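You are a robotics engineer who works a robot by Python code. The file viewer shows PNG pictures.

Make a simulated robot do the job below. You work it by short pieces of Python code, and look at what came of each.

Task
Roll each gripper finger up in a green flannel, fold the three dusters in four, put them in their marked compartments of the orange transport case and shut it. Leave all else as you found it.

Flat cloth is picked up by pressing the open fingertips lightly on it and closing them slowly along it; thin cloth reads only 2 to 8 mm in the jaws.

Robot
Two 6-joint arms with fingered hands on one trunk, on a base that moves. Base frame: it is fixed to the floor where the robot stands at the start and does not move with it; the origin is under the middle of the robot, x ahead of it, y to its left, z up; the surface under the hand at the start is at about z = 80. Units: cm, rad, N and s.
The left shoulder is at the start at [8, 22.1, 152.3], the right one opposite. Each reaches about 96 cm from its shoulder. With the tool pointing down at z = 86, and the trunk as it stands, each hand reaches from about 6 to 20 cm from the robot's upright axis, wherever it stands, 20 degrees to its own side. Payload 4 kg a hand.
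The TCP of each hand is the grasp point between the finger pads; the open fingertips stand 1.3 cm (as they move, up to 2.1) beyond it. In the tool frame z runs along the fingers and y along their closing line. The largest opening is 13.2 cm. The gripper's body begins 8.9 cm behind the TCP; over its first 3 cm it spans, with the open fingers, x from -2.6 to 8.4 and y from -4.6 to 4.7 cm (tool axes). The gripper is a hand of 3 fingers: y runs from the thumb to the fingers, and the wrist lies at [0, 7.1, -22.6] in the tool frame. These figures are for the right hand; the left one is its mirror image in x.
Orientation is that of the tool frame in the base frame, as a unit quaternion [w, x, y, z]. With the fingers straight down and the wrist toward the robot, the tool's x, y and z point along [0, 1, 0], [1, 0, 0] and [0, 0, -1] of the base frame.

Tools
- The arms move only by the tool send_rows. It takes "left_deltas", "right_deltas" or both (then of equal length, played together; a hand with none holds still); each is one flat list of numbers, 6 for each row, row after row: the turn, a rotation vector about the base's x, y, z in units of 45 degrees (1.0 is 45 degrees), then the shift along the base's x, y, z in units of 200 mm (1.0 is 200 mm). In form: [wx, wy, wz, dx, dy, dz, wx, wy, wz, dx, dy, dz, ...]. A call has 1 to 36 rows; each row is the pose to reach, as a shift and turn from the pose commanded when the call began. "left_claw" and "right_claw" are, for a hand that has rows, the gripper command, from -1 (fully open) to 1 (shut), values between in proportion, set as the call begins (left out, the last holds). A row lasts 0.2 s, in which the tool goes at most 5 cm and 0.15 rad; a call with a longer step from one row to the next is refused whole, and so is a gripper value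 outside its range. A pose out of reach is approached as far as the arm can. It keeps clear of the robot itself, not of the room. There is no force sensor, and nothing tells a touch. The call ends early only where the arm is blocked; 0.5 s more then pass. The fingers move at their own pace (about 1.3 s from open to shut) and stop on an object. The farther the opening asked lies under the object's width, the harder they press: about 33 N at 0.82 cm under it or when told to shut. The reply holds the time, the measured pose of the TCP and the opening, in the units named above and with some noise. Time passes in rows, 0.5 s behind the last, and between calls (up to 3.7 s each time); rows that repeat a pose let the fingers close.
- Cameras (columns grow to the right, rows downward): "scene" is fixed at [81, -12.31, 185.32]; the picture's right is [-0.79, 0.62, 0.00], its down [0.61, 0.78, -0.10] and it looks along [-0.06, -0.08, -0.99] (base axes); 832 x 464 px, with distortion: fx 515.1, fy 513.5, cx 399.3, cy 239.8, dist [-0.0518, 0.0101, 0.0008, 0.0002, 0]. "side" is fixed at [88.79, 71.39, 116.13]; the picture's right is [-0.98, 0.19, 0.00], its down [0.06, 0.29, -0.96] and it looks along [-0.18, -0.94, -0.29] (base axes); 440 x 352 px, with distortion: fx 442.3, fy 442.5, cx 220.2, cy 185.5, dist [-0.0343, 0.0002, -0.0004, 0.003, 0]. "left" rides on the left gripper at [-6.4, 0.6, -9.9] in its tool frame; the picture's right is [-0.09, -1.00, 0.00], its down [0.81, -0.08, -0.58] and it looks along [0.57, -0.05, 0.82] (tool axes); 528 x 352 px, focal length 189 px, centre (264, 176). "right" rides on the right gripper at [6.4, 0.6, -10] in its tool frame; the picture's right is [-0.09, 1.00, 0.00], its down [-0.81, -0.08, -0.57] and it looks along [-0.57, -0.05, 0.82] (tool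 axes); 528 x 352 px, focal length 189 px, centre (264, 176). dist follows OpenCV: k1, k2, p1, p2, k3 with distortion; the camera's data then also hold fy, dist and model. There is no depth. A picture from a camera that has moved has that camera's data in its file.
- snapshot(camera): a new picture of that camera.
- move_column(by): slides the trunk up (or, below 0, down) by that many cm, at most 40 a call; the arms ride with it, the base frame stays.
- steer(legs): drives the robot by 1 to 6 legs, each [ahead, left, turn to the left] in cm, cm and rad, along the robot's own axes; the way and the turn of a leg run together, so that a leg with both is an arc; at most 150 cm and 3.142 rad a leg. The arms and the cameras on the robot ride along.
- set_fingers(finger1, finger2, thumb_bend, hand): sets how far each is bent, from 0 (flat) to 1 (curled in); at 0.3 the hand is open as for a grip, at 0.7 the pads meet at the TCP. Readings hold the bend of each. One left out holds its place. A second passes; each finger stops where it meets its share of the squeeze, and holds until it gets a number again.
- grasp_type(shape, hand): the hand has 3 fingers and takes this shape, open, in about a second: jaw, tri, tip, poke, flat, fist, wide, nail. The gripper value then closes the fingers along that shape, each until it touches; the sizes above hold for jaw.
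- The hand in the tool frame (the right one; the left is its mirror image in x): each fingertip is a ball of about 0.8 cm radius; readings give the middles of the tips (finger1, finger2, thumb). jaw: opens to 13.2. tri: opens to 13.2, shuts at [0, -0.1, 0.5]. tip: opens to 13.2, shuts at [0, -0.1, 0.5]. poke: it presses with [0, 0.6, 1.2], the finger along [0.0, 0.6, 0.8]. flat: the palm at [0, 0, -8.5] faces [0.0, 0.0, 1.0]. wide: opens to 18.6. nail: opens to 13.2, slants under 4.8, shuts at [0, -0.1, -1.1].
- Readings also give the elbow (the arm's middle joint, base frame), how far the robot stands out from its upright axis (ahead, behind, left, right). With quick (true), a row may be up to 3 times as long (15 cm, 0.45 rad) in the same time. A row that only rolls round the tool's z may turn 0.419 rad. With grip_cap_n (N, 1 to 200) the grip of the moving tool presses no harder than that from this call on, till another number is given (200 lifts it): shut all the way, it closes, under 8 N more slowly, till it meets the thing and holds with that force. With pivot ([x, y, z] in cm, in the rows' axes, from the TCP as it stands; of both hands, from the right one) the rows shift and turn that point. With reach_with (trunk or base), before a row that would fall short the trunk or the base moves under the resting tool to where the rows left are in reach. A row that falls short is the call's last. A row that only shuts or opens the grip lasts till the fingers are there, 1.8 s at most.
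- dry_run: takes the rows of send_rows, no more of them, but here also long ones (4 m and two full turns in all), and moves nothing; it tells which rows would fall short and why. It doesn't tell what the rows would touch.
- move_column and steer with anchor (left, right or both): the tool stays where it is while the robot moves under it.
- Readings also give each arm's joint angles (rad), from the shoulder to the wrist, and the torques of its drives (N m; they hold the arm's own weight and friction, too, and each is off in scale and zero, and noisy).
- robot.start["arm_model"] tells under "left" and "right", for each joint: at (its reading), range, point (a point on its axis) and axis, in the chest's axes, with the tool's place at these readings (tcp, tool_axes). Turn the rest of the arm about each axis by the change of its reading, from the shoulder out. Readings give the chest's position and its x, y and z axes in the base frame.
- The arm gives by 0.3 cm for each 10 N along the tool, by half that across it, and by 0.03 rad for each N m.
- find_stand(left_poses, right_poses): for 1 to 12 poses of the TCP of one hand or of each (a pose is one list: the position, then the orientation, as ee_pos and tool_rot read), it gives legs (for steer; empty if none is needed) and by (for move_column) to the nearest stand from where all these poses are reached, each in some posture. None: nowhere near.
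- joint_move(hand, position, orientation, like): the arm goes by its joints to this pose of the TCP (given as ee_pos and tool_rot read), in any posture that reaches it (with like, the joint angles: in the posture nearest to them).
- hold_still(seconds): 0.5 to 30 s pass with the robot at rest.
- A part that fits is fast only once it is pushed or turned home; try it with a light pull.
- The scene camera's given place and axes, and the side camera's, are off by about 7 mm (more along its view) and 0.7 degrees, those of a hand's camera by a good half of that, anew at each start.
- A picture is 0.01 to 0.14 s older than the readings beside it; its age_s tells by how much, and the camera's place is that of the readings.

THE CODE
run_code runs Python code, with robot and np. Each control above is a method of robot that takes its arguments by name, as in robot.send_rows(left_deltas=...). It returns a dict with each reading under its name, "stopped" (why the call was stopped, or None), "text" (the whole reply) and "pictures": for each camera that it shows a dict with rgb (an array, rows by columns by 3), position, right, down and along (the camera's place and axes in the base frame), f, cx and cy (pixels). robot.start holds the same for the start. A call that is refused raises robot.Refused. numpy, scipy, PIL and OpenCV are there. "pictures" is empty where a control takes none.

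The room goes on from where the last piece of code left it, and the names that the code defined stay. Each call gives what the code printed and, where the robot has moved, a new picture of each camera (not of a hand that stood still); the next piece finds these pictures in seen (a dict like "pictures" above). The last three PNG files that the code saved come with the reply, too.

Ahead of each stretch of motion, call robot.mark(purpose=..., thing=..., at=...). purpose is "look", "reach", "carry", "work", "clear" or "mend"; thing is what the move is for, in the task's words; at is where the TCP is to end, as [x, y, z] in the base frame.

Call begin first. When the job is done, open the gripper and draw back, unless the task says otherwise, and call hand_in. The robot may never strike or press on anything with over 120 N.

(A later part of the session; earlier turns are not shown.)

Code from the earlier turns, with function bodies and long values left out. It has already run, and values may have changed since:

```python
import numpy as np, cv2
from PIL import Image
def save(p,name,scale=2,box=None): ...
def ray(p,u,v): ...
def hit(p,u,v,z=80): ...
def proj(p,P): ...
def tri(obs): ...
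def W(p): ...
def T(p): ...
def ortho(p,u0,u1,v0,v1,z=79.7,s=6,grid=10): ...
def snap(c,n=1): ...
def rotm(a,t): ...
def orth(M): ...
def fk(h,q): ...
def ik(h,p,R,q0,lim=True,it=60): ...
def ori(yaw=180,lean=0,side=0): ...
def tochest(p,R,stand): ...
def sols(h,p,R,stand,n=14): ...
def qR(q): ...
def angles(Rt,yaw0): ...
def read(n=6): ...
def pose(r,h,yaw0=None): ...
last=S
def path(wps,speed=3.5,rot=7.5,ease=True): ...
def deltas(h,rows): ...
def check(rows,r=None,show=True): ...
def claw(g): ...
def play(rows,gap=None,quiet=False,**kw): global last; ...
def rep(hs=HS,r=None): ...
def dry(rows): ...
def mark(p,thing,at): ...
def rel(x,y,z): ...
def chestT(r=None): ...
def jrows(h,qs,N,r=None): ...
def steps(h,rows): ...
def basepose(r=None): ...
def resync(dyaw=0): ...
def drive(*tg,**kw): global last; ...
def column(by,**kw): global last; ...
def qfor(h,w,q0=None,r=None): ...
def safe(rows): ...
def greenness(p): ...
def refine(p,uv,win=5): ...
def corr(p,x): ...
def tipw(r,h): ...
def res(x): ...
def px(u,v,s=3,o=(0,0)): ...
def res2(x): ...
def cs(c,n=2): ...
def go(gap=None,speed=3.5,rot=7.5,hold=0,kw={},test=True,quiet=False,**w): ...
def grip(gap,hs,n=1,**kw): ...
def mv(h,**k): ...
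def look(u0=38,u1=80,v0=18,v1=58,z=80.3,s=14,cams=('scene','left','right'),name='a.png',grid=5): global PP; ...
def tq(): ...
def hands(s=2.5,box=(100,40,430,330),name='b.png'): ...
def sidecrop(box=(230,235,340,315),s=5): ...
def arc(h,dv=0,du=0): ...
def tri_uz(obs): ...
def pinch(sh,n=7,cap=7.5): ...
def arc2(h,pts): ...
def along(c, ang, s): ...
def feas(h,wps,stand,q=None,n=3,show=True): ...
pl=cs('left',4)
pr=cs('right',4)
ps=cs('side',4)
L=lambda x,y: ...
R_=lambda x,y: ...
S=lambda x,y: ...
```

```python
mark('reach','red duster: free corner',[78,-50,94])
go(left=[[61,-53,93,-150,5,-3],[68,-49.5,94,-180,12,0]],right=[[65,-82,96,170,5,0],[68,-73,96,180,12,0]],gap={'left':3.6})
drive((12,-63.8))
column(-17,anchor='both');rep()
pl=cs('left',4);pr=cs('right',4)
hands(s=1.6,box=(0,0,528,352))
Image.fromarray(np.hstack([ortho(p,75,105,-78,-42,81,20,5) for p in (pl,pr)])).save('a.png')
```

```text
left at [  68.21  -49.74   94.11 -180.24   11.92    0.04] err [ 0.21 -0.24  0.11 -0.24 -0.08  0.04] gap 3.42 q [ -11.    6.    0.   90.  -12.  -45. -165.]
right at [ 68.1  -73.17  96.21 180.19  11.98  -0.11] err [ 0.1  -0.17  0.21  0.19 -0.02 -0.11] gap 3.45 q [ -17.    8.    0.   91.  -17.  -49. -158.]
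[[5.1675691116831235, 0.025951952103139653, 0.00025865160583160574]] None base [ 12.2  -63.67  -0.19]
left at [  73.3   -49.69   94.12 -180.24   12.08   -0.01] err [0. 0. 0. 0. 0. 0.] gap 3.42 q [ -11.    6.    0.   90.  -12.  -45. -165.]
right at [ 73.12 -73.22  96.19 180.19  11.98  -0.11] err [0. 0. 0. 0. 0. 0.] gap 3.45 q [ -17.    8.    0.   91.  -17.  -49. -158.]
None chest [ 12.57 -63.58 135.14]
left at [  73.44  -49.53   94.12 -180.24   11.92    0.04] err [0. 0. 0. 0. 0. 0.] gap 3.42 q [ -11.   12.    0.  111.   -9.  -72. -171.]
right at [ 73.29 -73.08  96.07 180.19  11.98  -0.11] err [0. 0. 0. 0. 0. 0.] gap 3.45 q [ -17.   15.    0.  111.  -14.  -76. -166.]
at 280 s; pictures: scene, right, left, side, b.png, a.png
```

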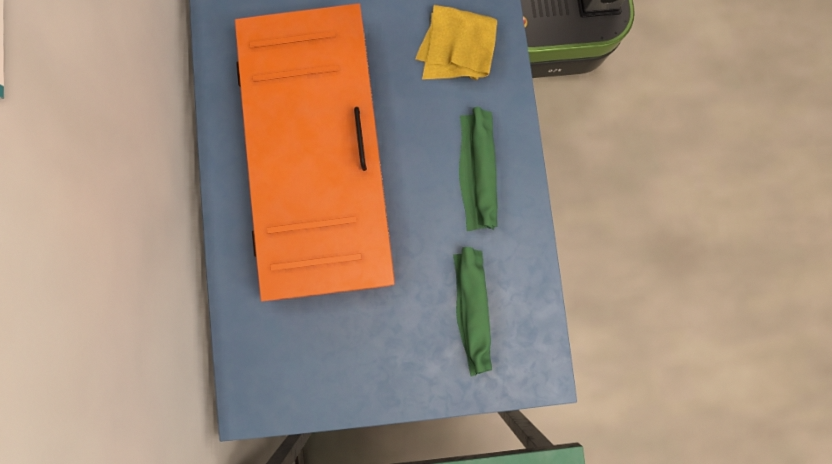

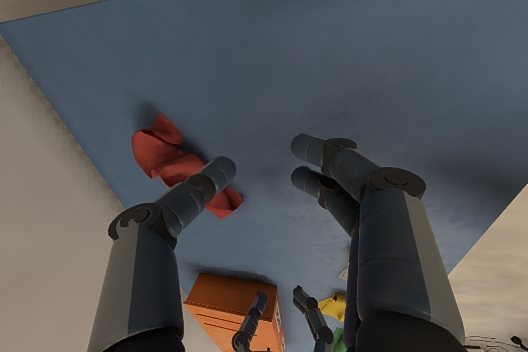

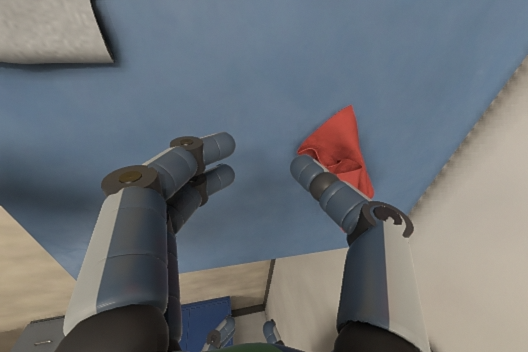

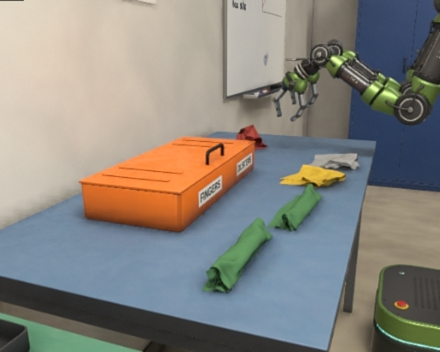

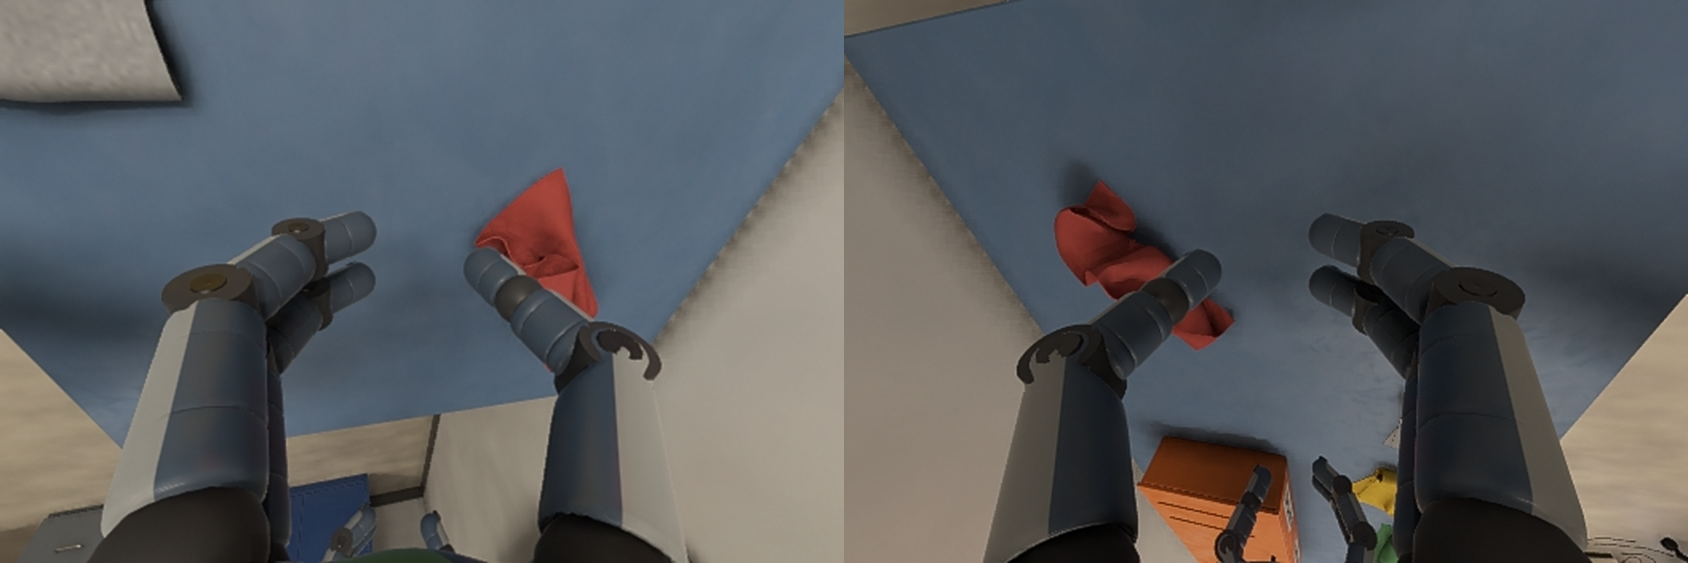

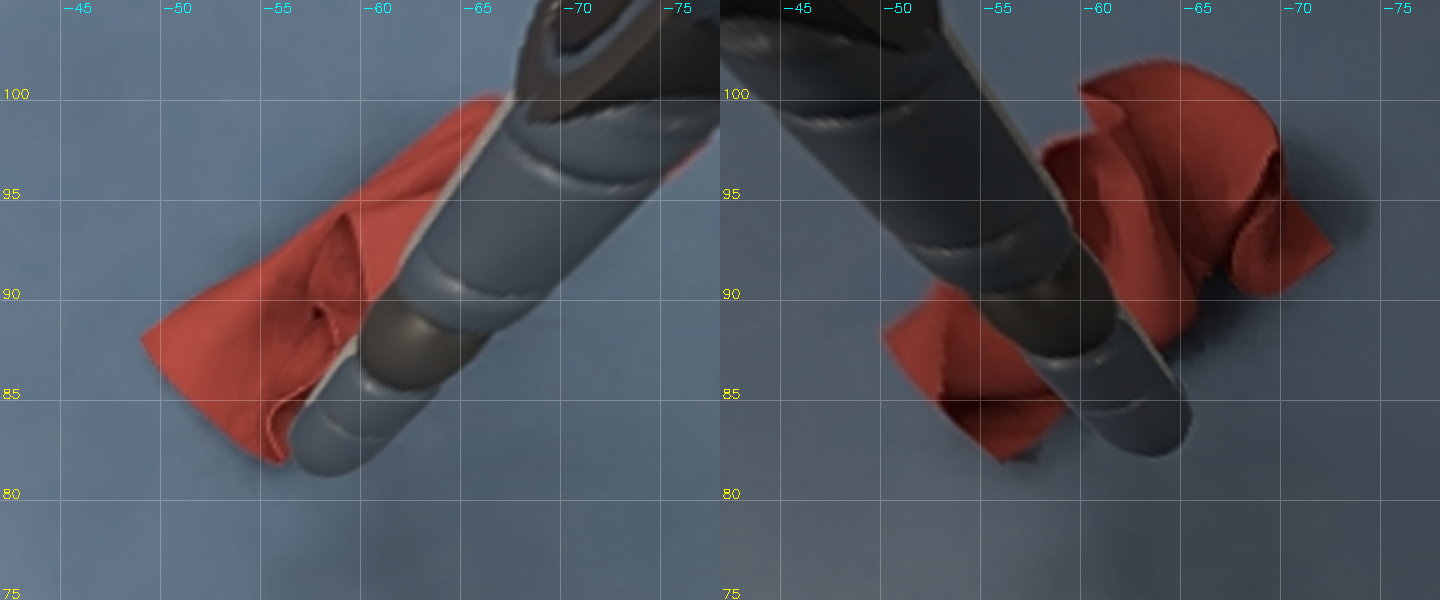

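```python
pl=cs('left',8);pr=cs('right',8)
def sv(p,name,s,box,g=1.0):
    im=np.array(Image.fromarray(np.ascontiguousarray(p['rgb']).astype(np.uint8)).crop(box).resize((int((box[2]-box[0])*s),int((box[3]-box[1])*s)),Image.LANCZOS)).astype(float)/255
    Image.fromarray((np.clip(im,0,1)**g*255).astype(np.uint8)).save(name)
sv(pl,'a.png',9,(285,98,390,205),0.9);sv(pr,'b.png',9,(122,100,252,225),0.6)
```

```text
at 280 s; pictures: a.png, b.png
```

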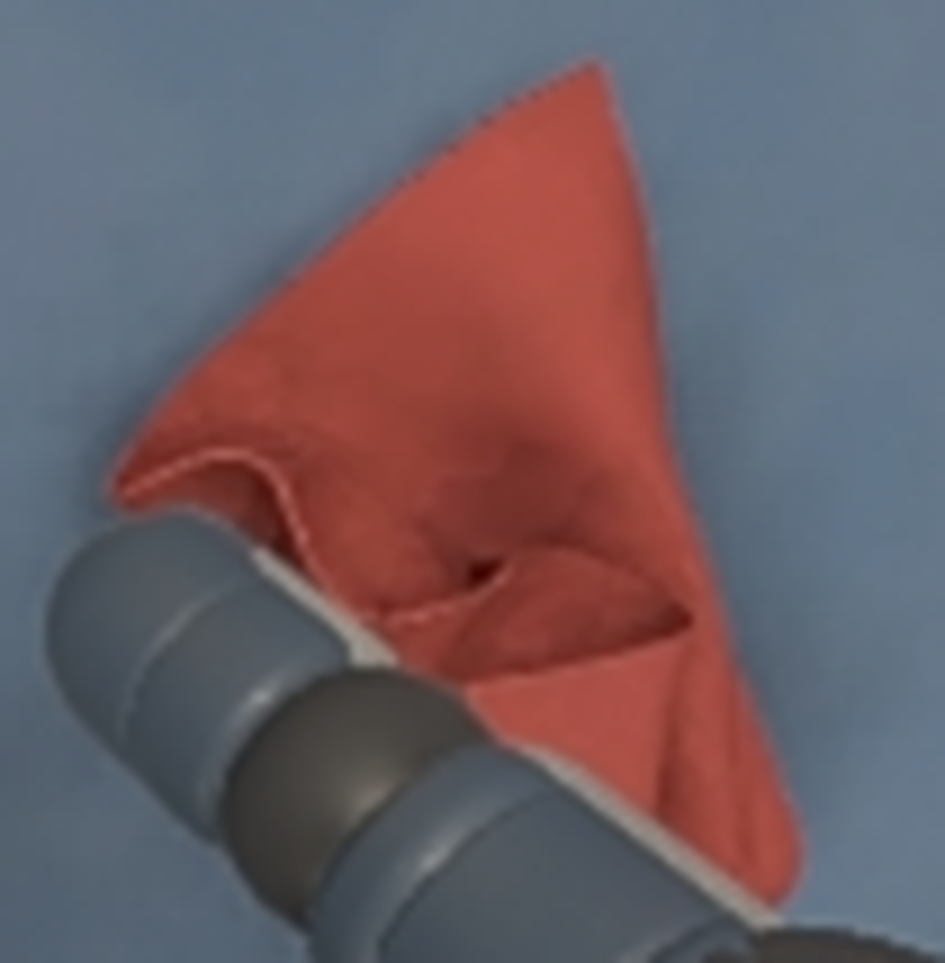

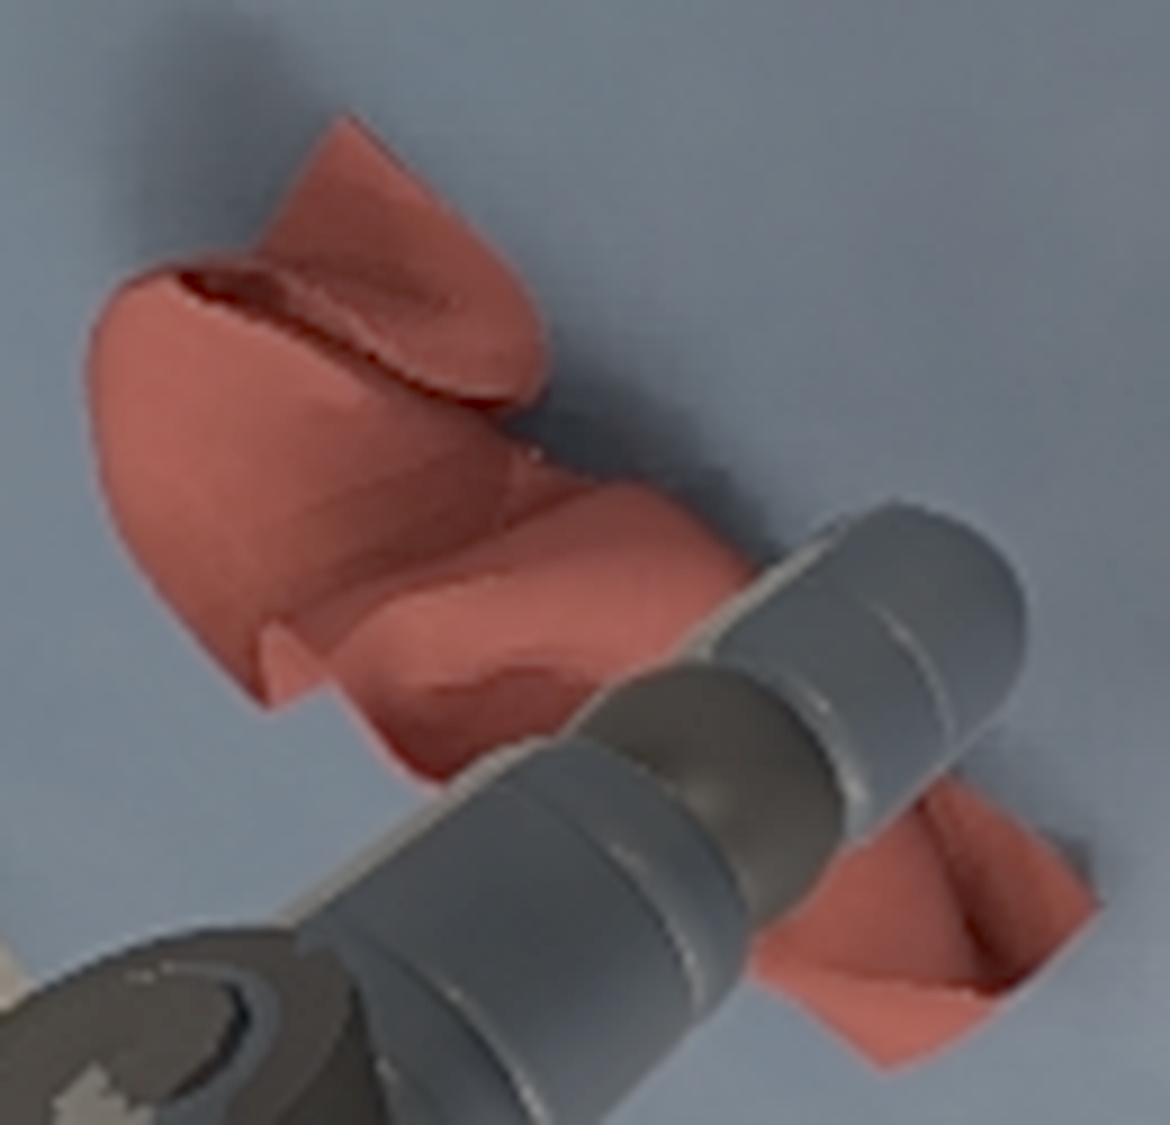

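```python
o,d=ray(pr,*px(345,115,9,(122,100)))
a=np.array([38.35,-108.71,81.5]);d2=np.array([36.32,-106.02,83.])-a;d2/=np.linalg.norm(d2)
s=np.linalg.lstsq(np.c_[d,-d2],a-o,rcond=None)[0];print('right tip',T(o+s[0]*d),T(a+s[1]*d2))
mark('reach','red duster: two corners',[87,-57,92])
go(left=[[87,-56.5,92,-178,8,6]],right=[[89.5,-73.5,91,180,10,-6]],gap={'left':4.5,'right':4.0})
pl=cs('left',6);pr=cs('right',6)
sv(pl,'a.png',5,(170,90,400,290),0.9);sv(pr,'b.png',5,(150,90,380,290),0.6)
Image.fromarray(np.hstack([ortho(p,78,102,-78,-46,83,24,5) for p in (pl,pr)])).save('c.png')
```

```text
right tip [ 93.25 -72.46  80.16] [ 93.27 -72.44  80.19]
left at [  86.99  -56.58   91.82 -177.88    7.94    5.87] err [-0.01 -0.08 -0.18  0.12 -0.06 -0.13] gap 4.42 q [ -13.   34.    0.   74.   -8.  -61. -161.]
right at [ 89.48 -73.71  91.15 180.13  10.    -6.05] err [-0.02 -0.21  0.15  0.13  0.   -0.05] gap 3.95 q [ -10.   36.    0.   70.   -4.  -55. -167.]
at 282 s; pictures: scene, right, left, side, a.png, b.png, c.png
```

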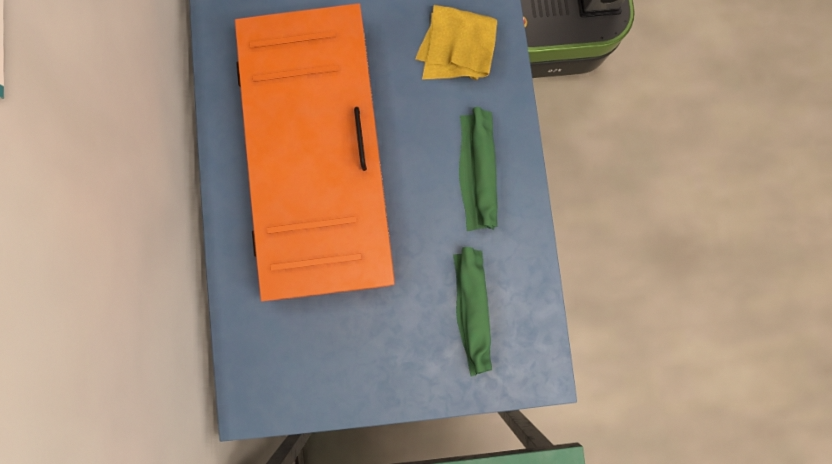

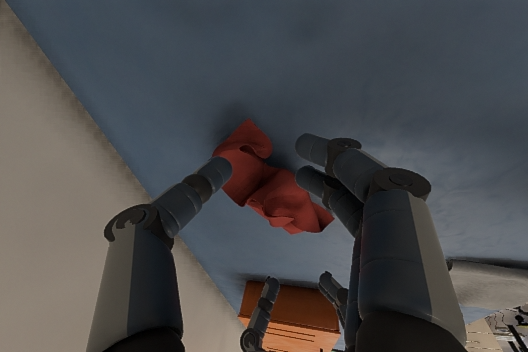

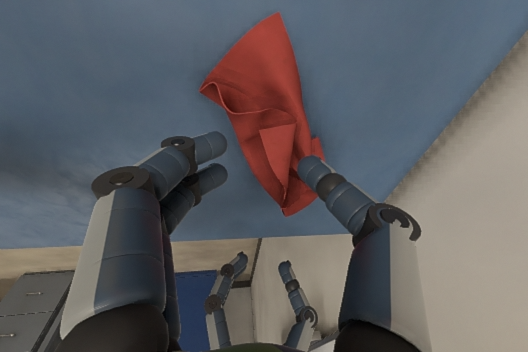

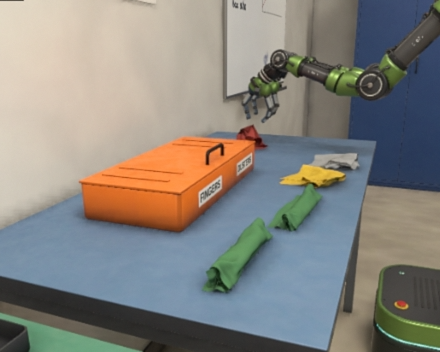

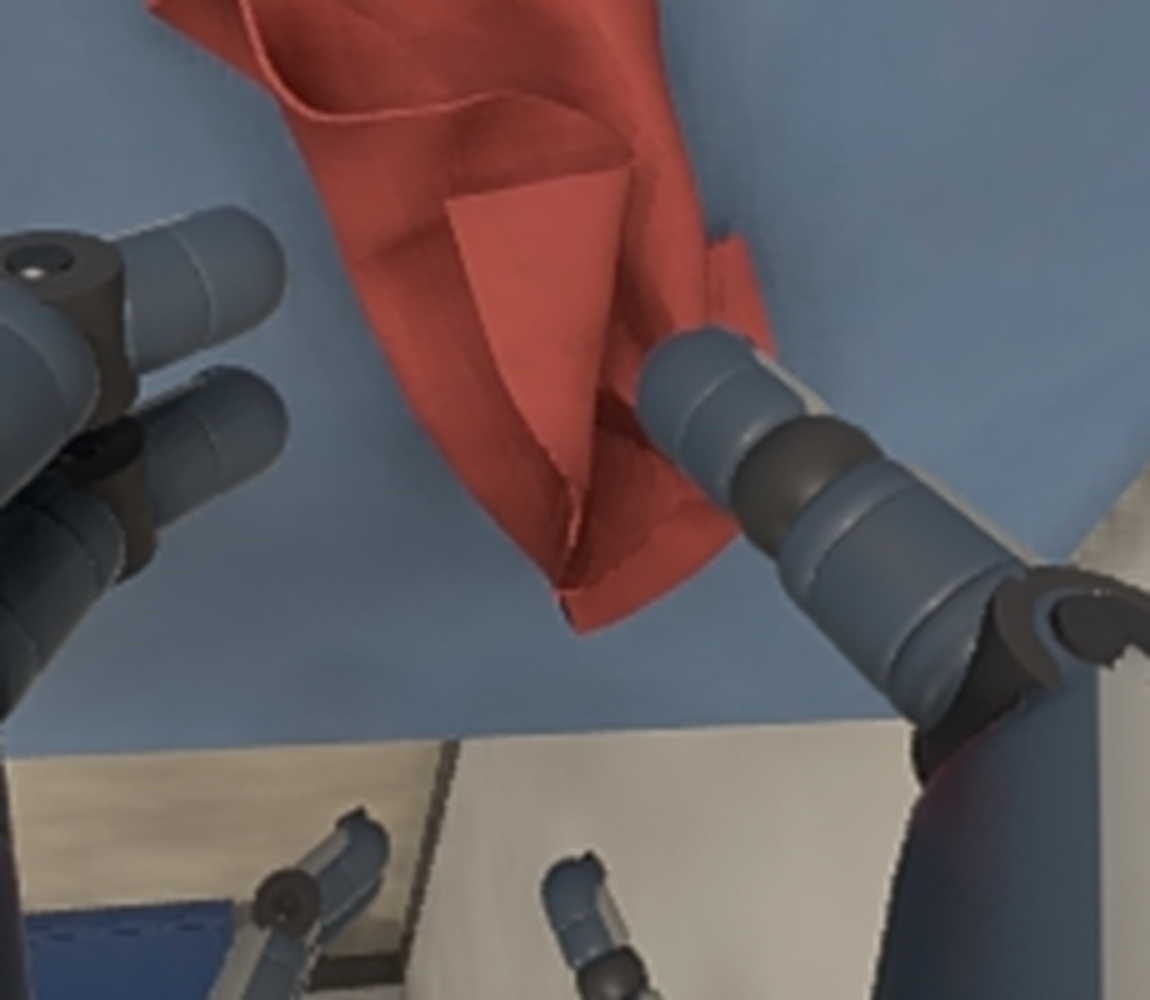

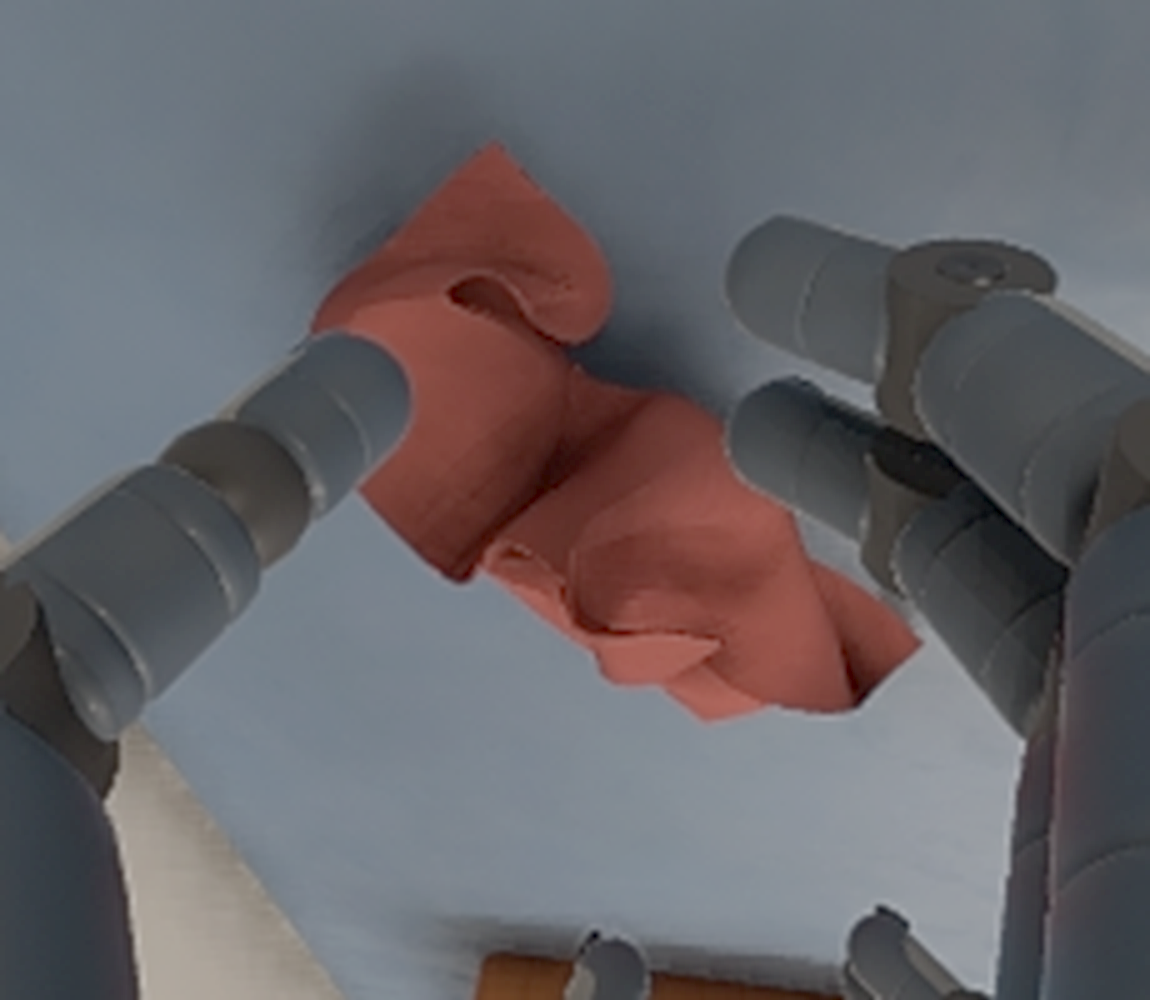

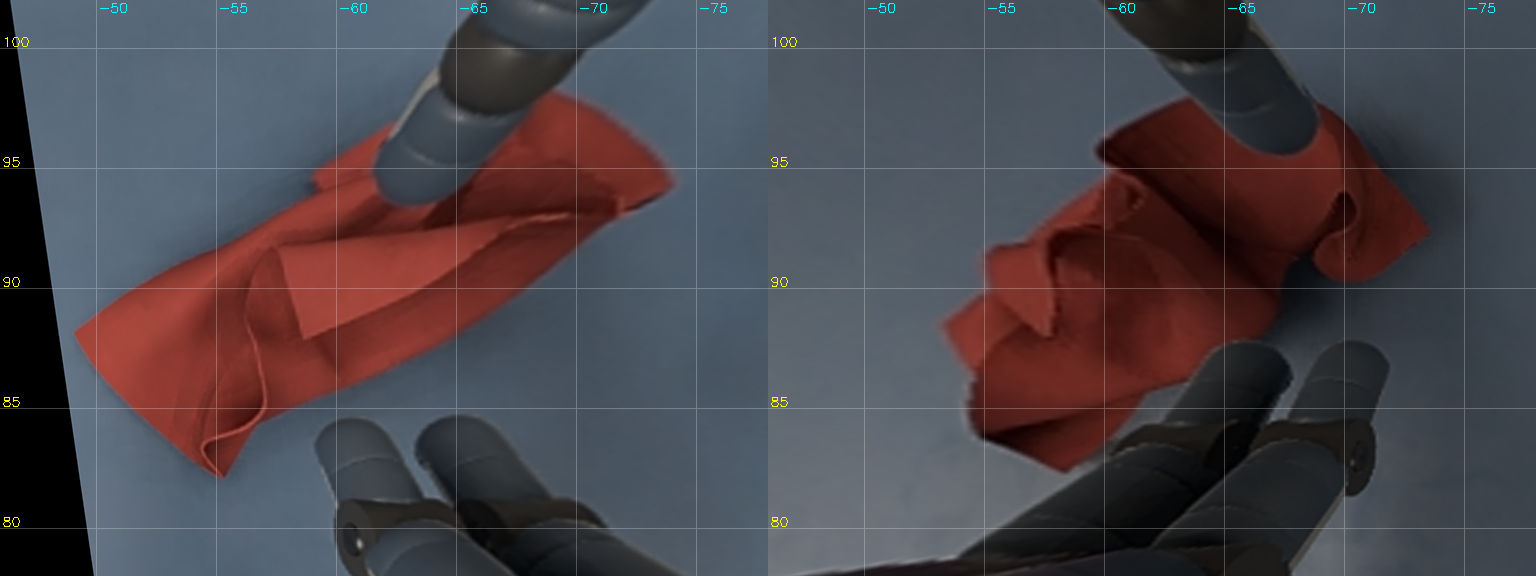

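```python
L=lambda x,y:px(x,y,5,(170,90));R_=lambda x,y:px(x,y,5,(150,90))
def t2(a,b):
    X,e=tri([(pl,*L(*a)),(pr,*R_(*b))]);return T(X),e
print('tip',t2((447,203),(720,643)));print('b',t2((630,163),(610,683)));print('peak',t2((560,595),(485,565)),t2((560,595),(510,545)))
print('nearV',t2((150,8),(920,643)))
# free edge of the flap, sampled: left pixels against the right polyline
def match(a,poly):
    P=np.array(poly,float);best=None
    for i in range(len(P)-1):
        for f in np.linspace(0,1,12):
            X,e=t2(a,P[i]+f*(P[i+1]-P[i]))
            if best is None or e[0]<best[1][0]:best=(X,e)
    return best
edge=[(720,643),(660,632),(610,634),(580,622),(562,600),(560,582),(540,556),(510,545),(490,560)]
for a in [(465,280),(490,360),(525,420),(570,480),(575,540)]:print(a,match(a,edge))
```

```text
tip (array([ 87.89, -58.41,  83.54]), [0.05, 0.05])
b (array([ 91.21, -56.91,  84.21]), [0.02, 0.02])
peak (array([ 91.88, -66.53,  87.6 ]), [0.74, 0.74]) (array([ 91.68, -66.72,  87.31]), [0.44, 0.44])
nearV (array([ 81.9 , -55.92,  81.19]), [0.01, 0.01])
(465, 280) (array([ 88.31, -59.69,  84.41]), [0.03, 0.03])
(490, 360) (array([ 88.94, -61.06,  85.32]), [0.03, 0.03])
(525, 420) (array([ 89.73, -62.07,  86.07]), [0.0, 0.0])
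(570, 480) (array([ 90.81, -63.15,  86.79]), [0.01, 0.01])
(575, 540) (array([ 91.13, -64.55,  87.3 ]), [0.0, 0.0])
at 282 s; pictures: none, as the robot has not moved
```

```python
mark('reach','red duster: top corner',[90,-59.6,84.7])
go(left=[[89.8,-59,88.5,-180,5,3],[90.1,-59.5,84.7,-180,3,0]],right=[[85,-77,93,178,10,-4],[80,-79,93.5,176,10,0]],speed=[2.5,1.6],gap={'left':4.8})
pl=cs('left',4);sv(pl,'a.png',4,(150,60,400,290),0.9)
grip(0,['left'],n=6,grip_cap_n=7.5)
mark('work','red duster: lift by its corner and shake out',[75,-60,118])
go(left=[mv('left',z=86),mv('left',z=91,u=88.5,lean=8)],speed=[0.7,2],kw={'grip_cap_n':15})
pl=cs('left',4);pr=cs('right',4)
sv(pl,'b.png',4,(150,60,400,290),0.9);sv(pr,'c.png',4,(110,110,360,340),0.6)
```

```text
left at [  90.02  -59.65   84.62 -179.91    2.92    0.17] err [-0.08 -0.15 -0.08  0.09 -0.08  0.17] gap 4.64 q [ -16.   46.    0.   42.  -15.  -47. -157.]
right at [ 80.03 -79.29  93.29 176.27  10.09  -0.14] err [ 0.03 -0.29 -0.21  0.27  0.09 -0.14] gap 3.95 q [  -8.   21.    0.   97.   -9.  -69. -168.]
left at [  90.04  -59.64   84.65 -179.91    3.17    0.18] err [-0.06 -0.14 -0.05  0.09  0.17  0.18] gap 0.0 q [ -16.   46.    0.   42.  -15.  -47. -157.]
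left at [  88.56  -59.65   90.98 -179.9     7.9     0.15] err [ 0.06 -0.15 -0.02  0.1  -0.1   0.15] gap 0.0 q [ -17.   39.    0.   65.  -15.  -58. -160.]
at 290 s; pictures: scene, right, left, side, a.png, b.png, c.png
```

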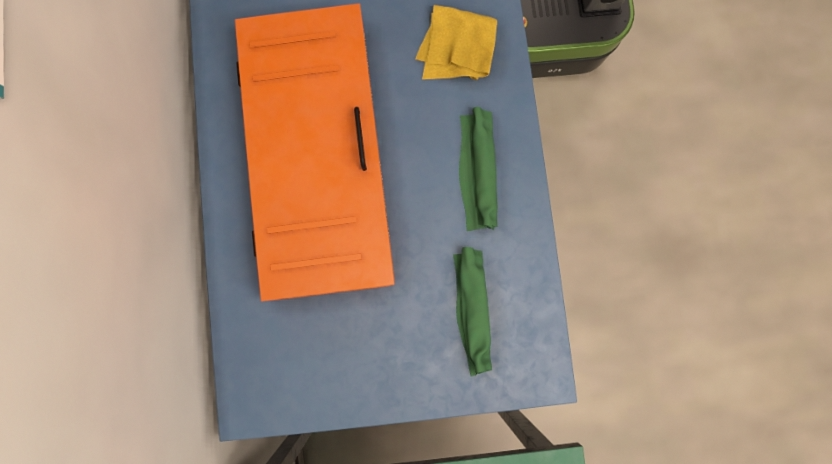

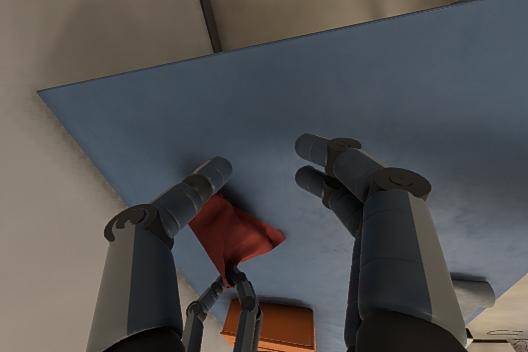

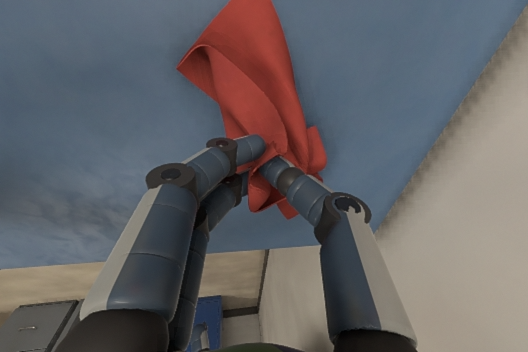

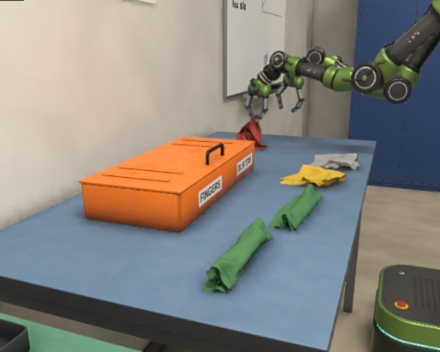

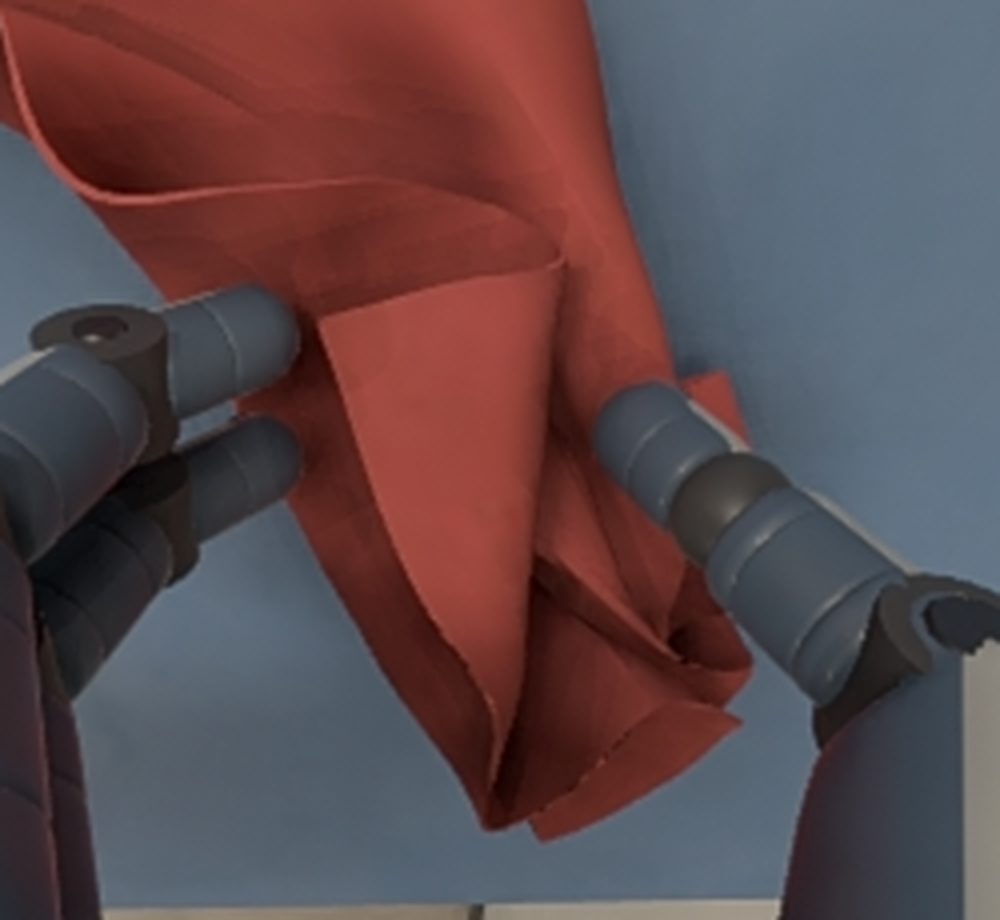

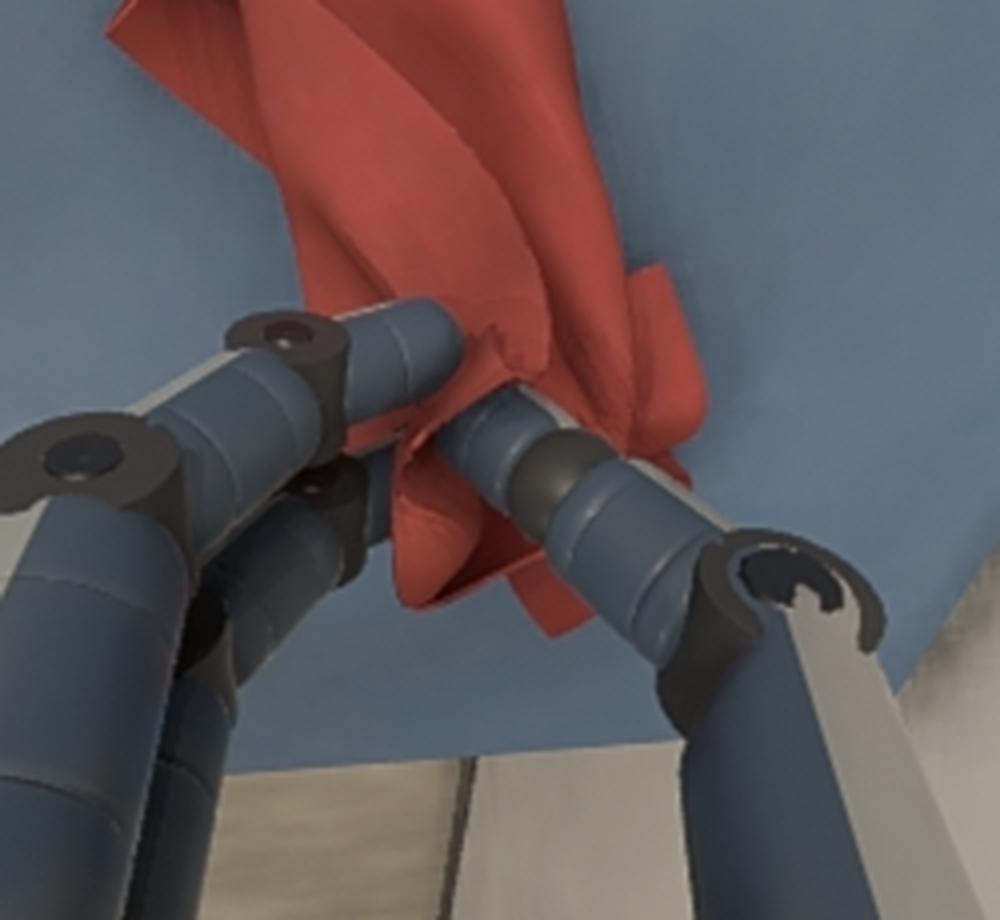

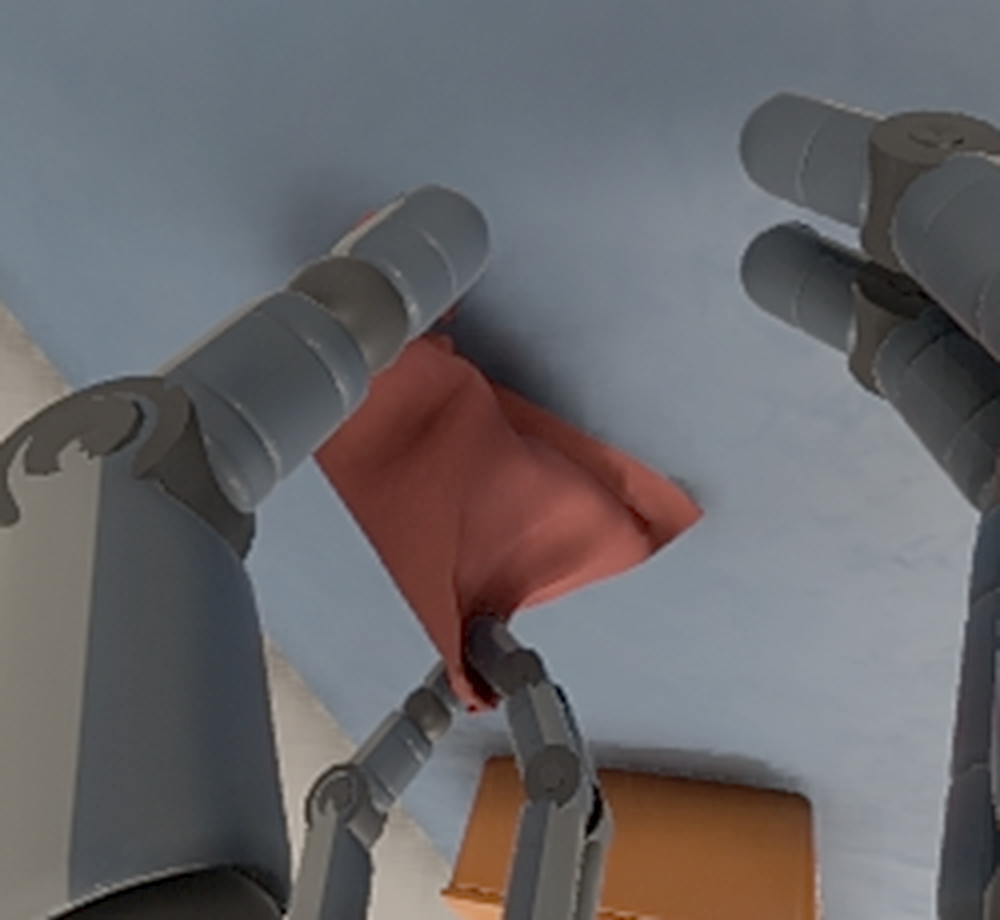

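```python
wl=[[84,-59.5,102,-178,22,0],[77,-60,113,-175,36,0],[72,-60,120,-172,46,0]]
wr=[[75,-82,93,174,10,-5],[70,-85,92,172,10,-12],[67,-87,91,170,10,-20]]
rows=path({'left':wl,'right':wr},3);check(rows)
if safe(rows):
    play(rows)
    pl=cs('left',4);pr=cs('right',4);ps=cs('side',4)
    sv(ps,'a.png',6,(225,20,375,175));sv(pl,'b.png',2.5,(0,0,528,352));sv(pr,'c.png',2.5,(0,0,528,352),0.6)
```

```text
left 13 rows; err 0.0 at 1 qmin [ -32.   22.    0.   68.  -39.  -73. -160.] qmax [ -17.   38.    0.  131.  -16.  -58. -158.] maxstep 8.0 elbow zmin 101.9 wrist umax 77.3
right 13 rows; err 0.02 at 12 qmin [  -8.    2.    0.   97.   -9.  -72. -170.] qmax [  11.   21.    0.  117.   16.  -69. -168.] maxstep 4.0 elbow zmin 97.9 wrist umax 68.5
wrist dist min 21.4
left at [  71.95  -60.13  119.93 -172.04   45.96   -0.1 ] err [-0.05 -0.13 -0.07 -0.04 -0.04 -0.1 ] gap 0.0 q [ -33.   22.    0.  132.  -40.  -73. -158.]
right at [ 67.1  -87.14  91.04 170.08  10.19 -20.09] err [ 0.1  -0.14  0.04  0.08  0.19 -0.09] gap 3.95 q [  12.    2.    0.  118.   16.  -72. -170.]
at 295 s; pictures: scene, right, left, side, a.png, b.png, c.png
```

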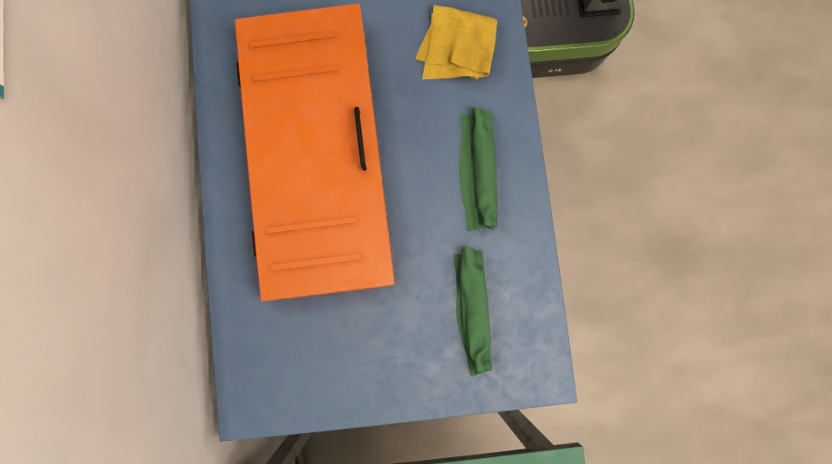

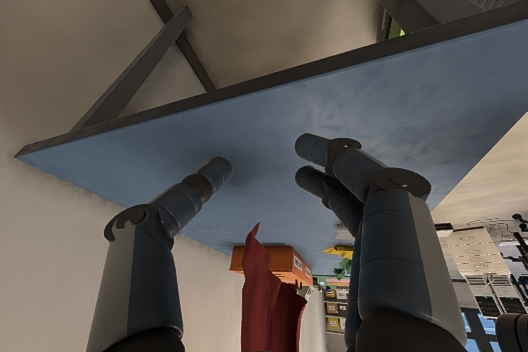

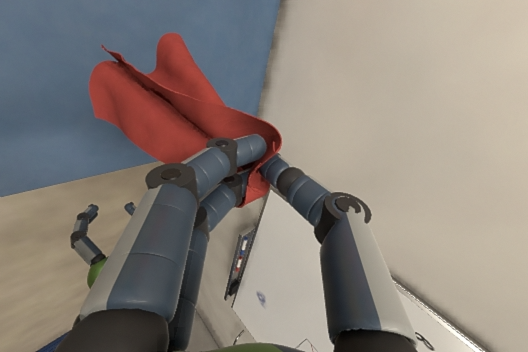

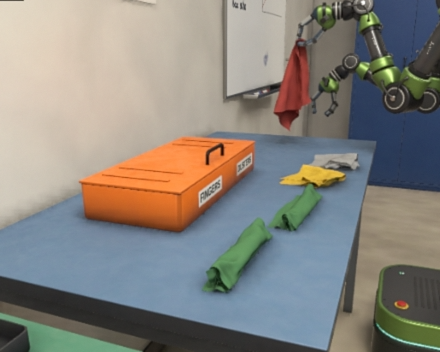

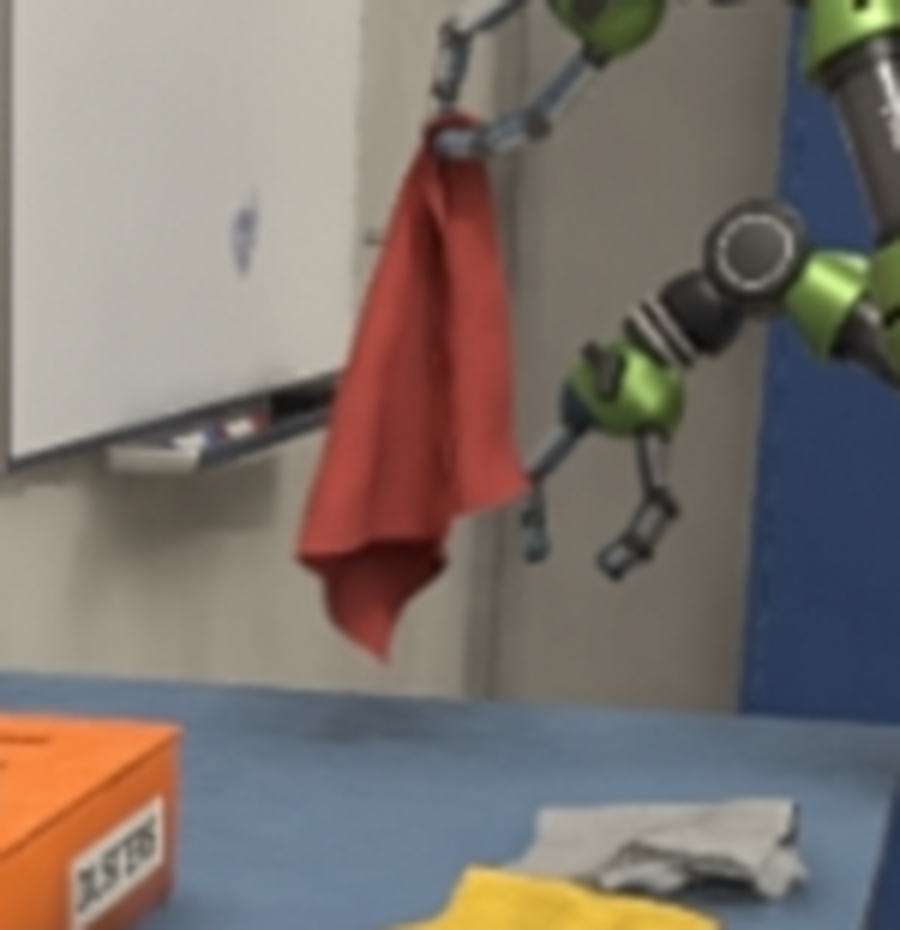

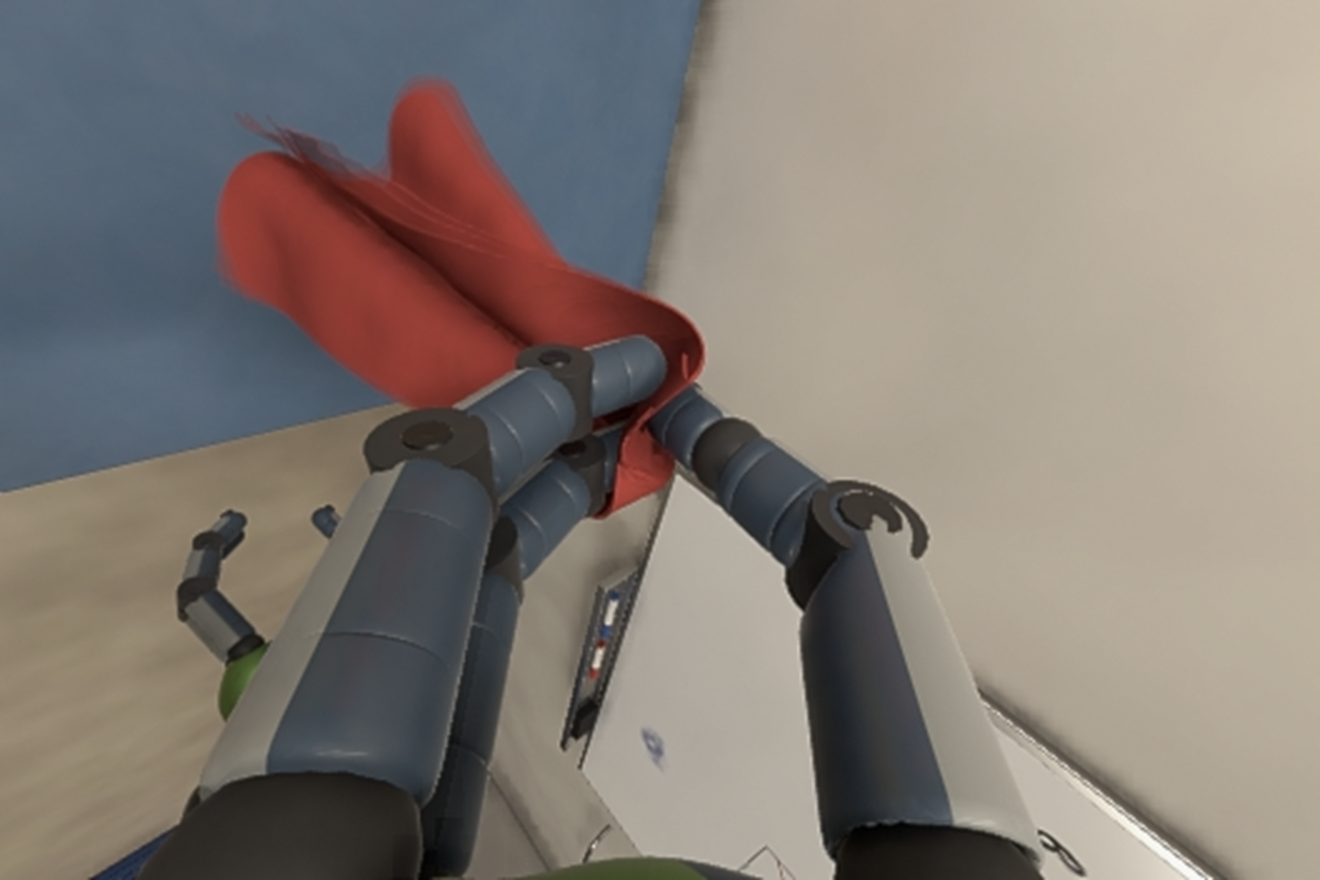

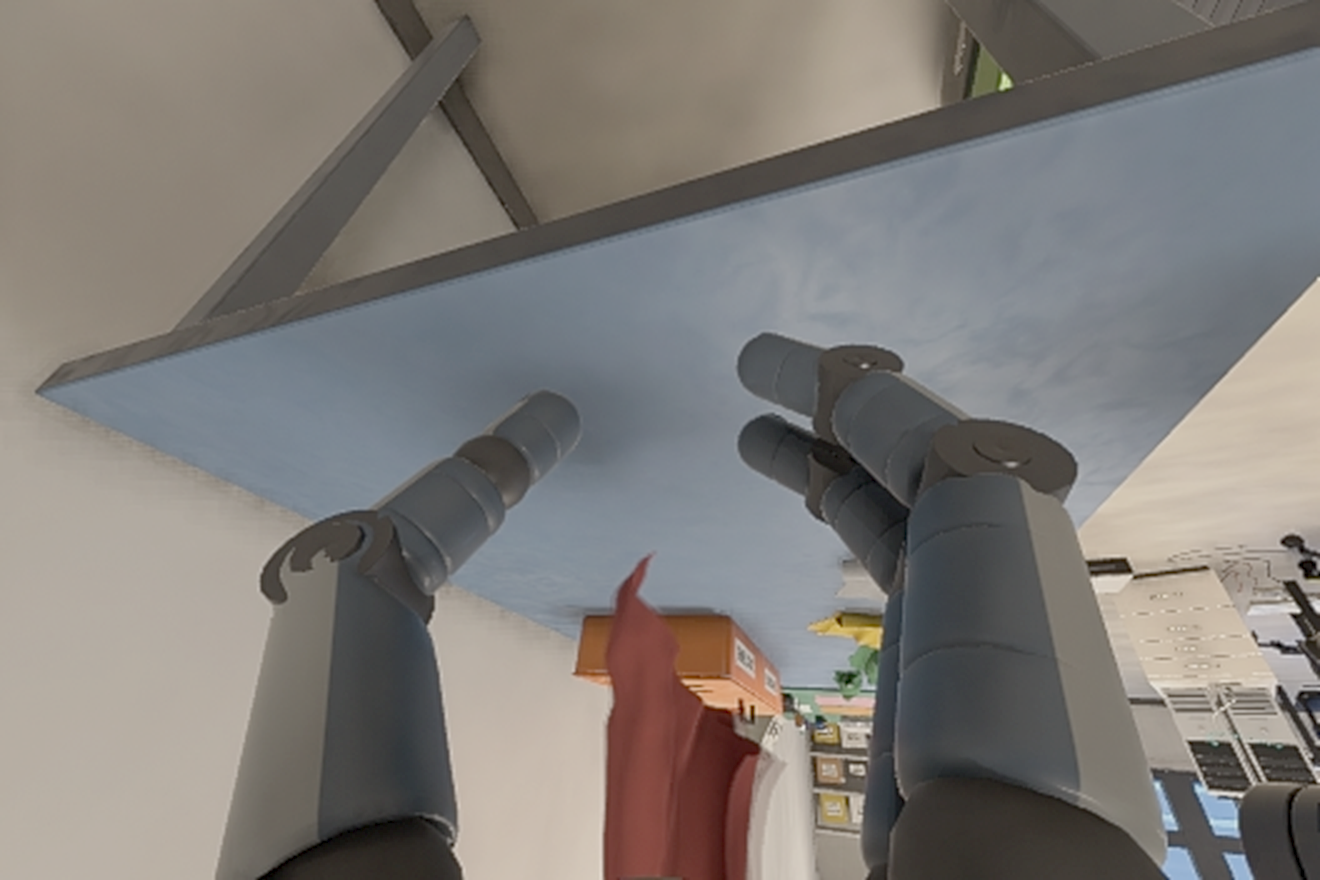

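```python
pl=cs('left',4);pr=cs('right',4);ps=cs('side',6)
sv(ps,'a.png',10,(262,30,330,140),0.8);sv(pl,'b.png',5,(70,10,310,220),0.8);sv(pr,'c.png',8,(225,210,325,352),0.5)
```

```text
at 297 s; pictures: a.png, b.png, c.png
```

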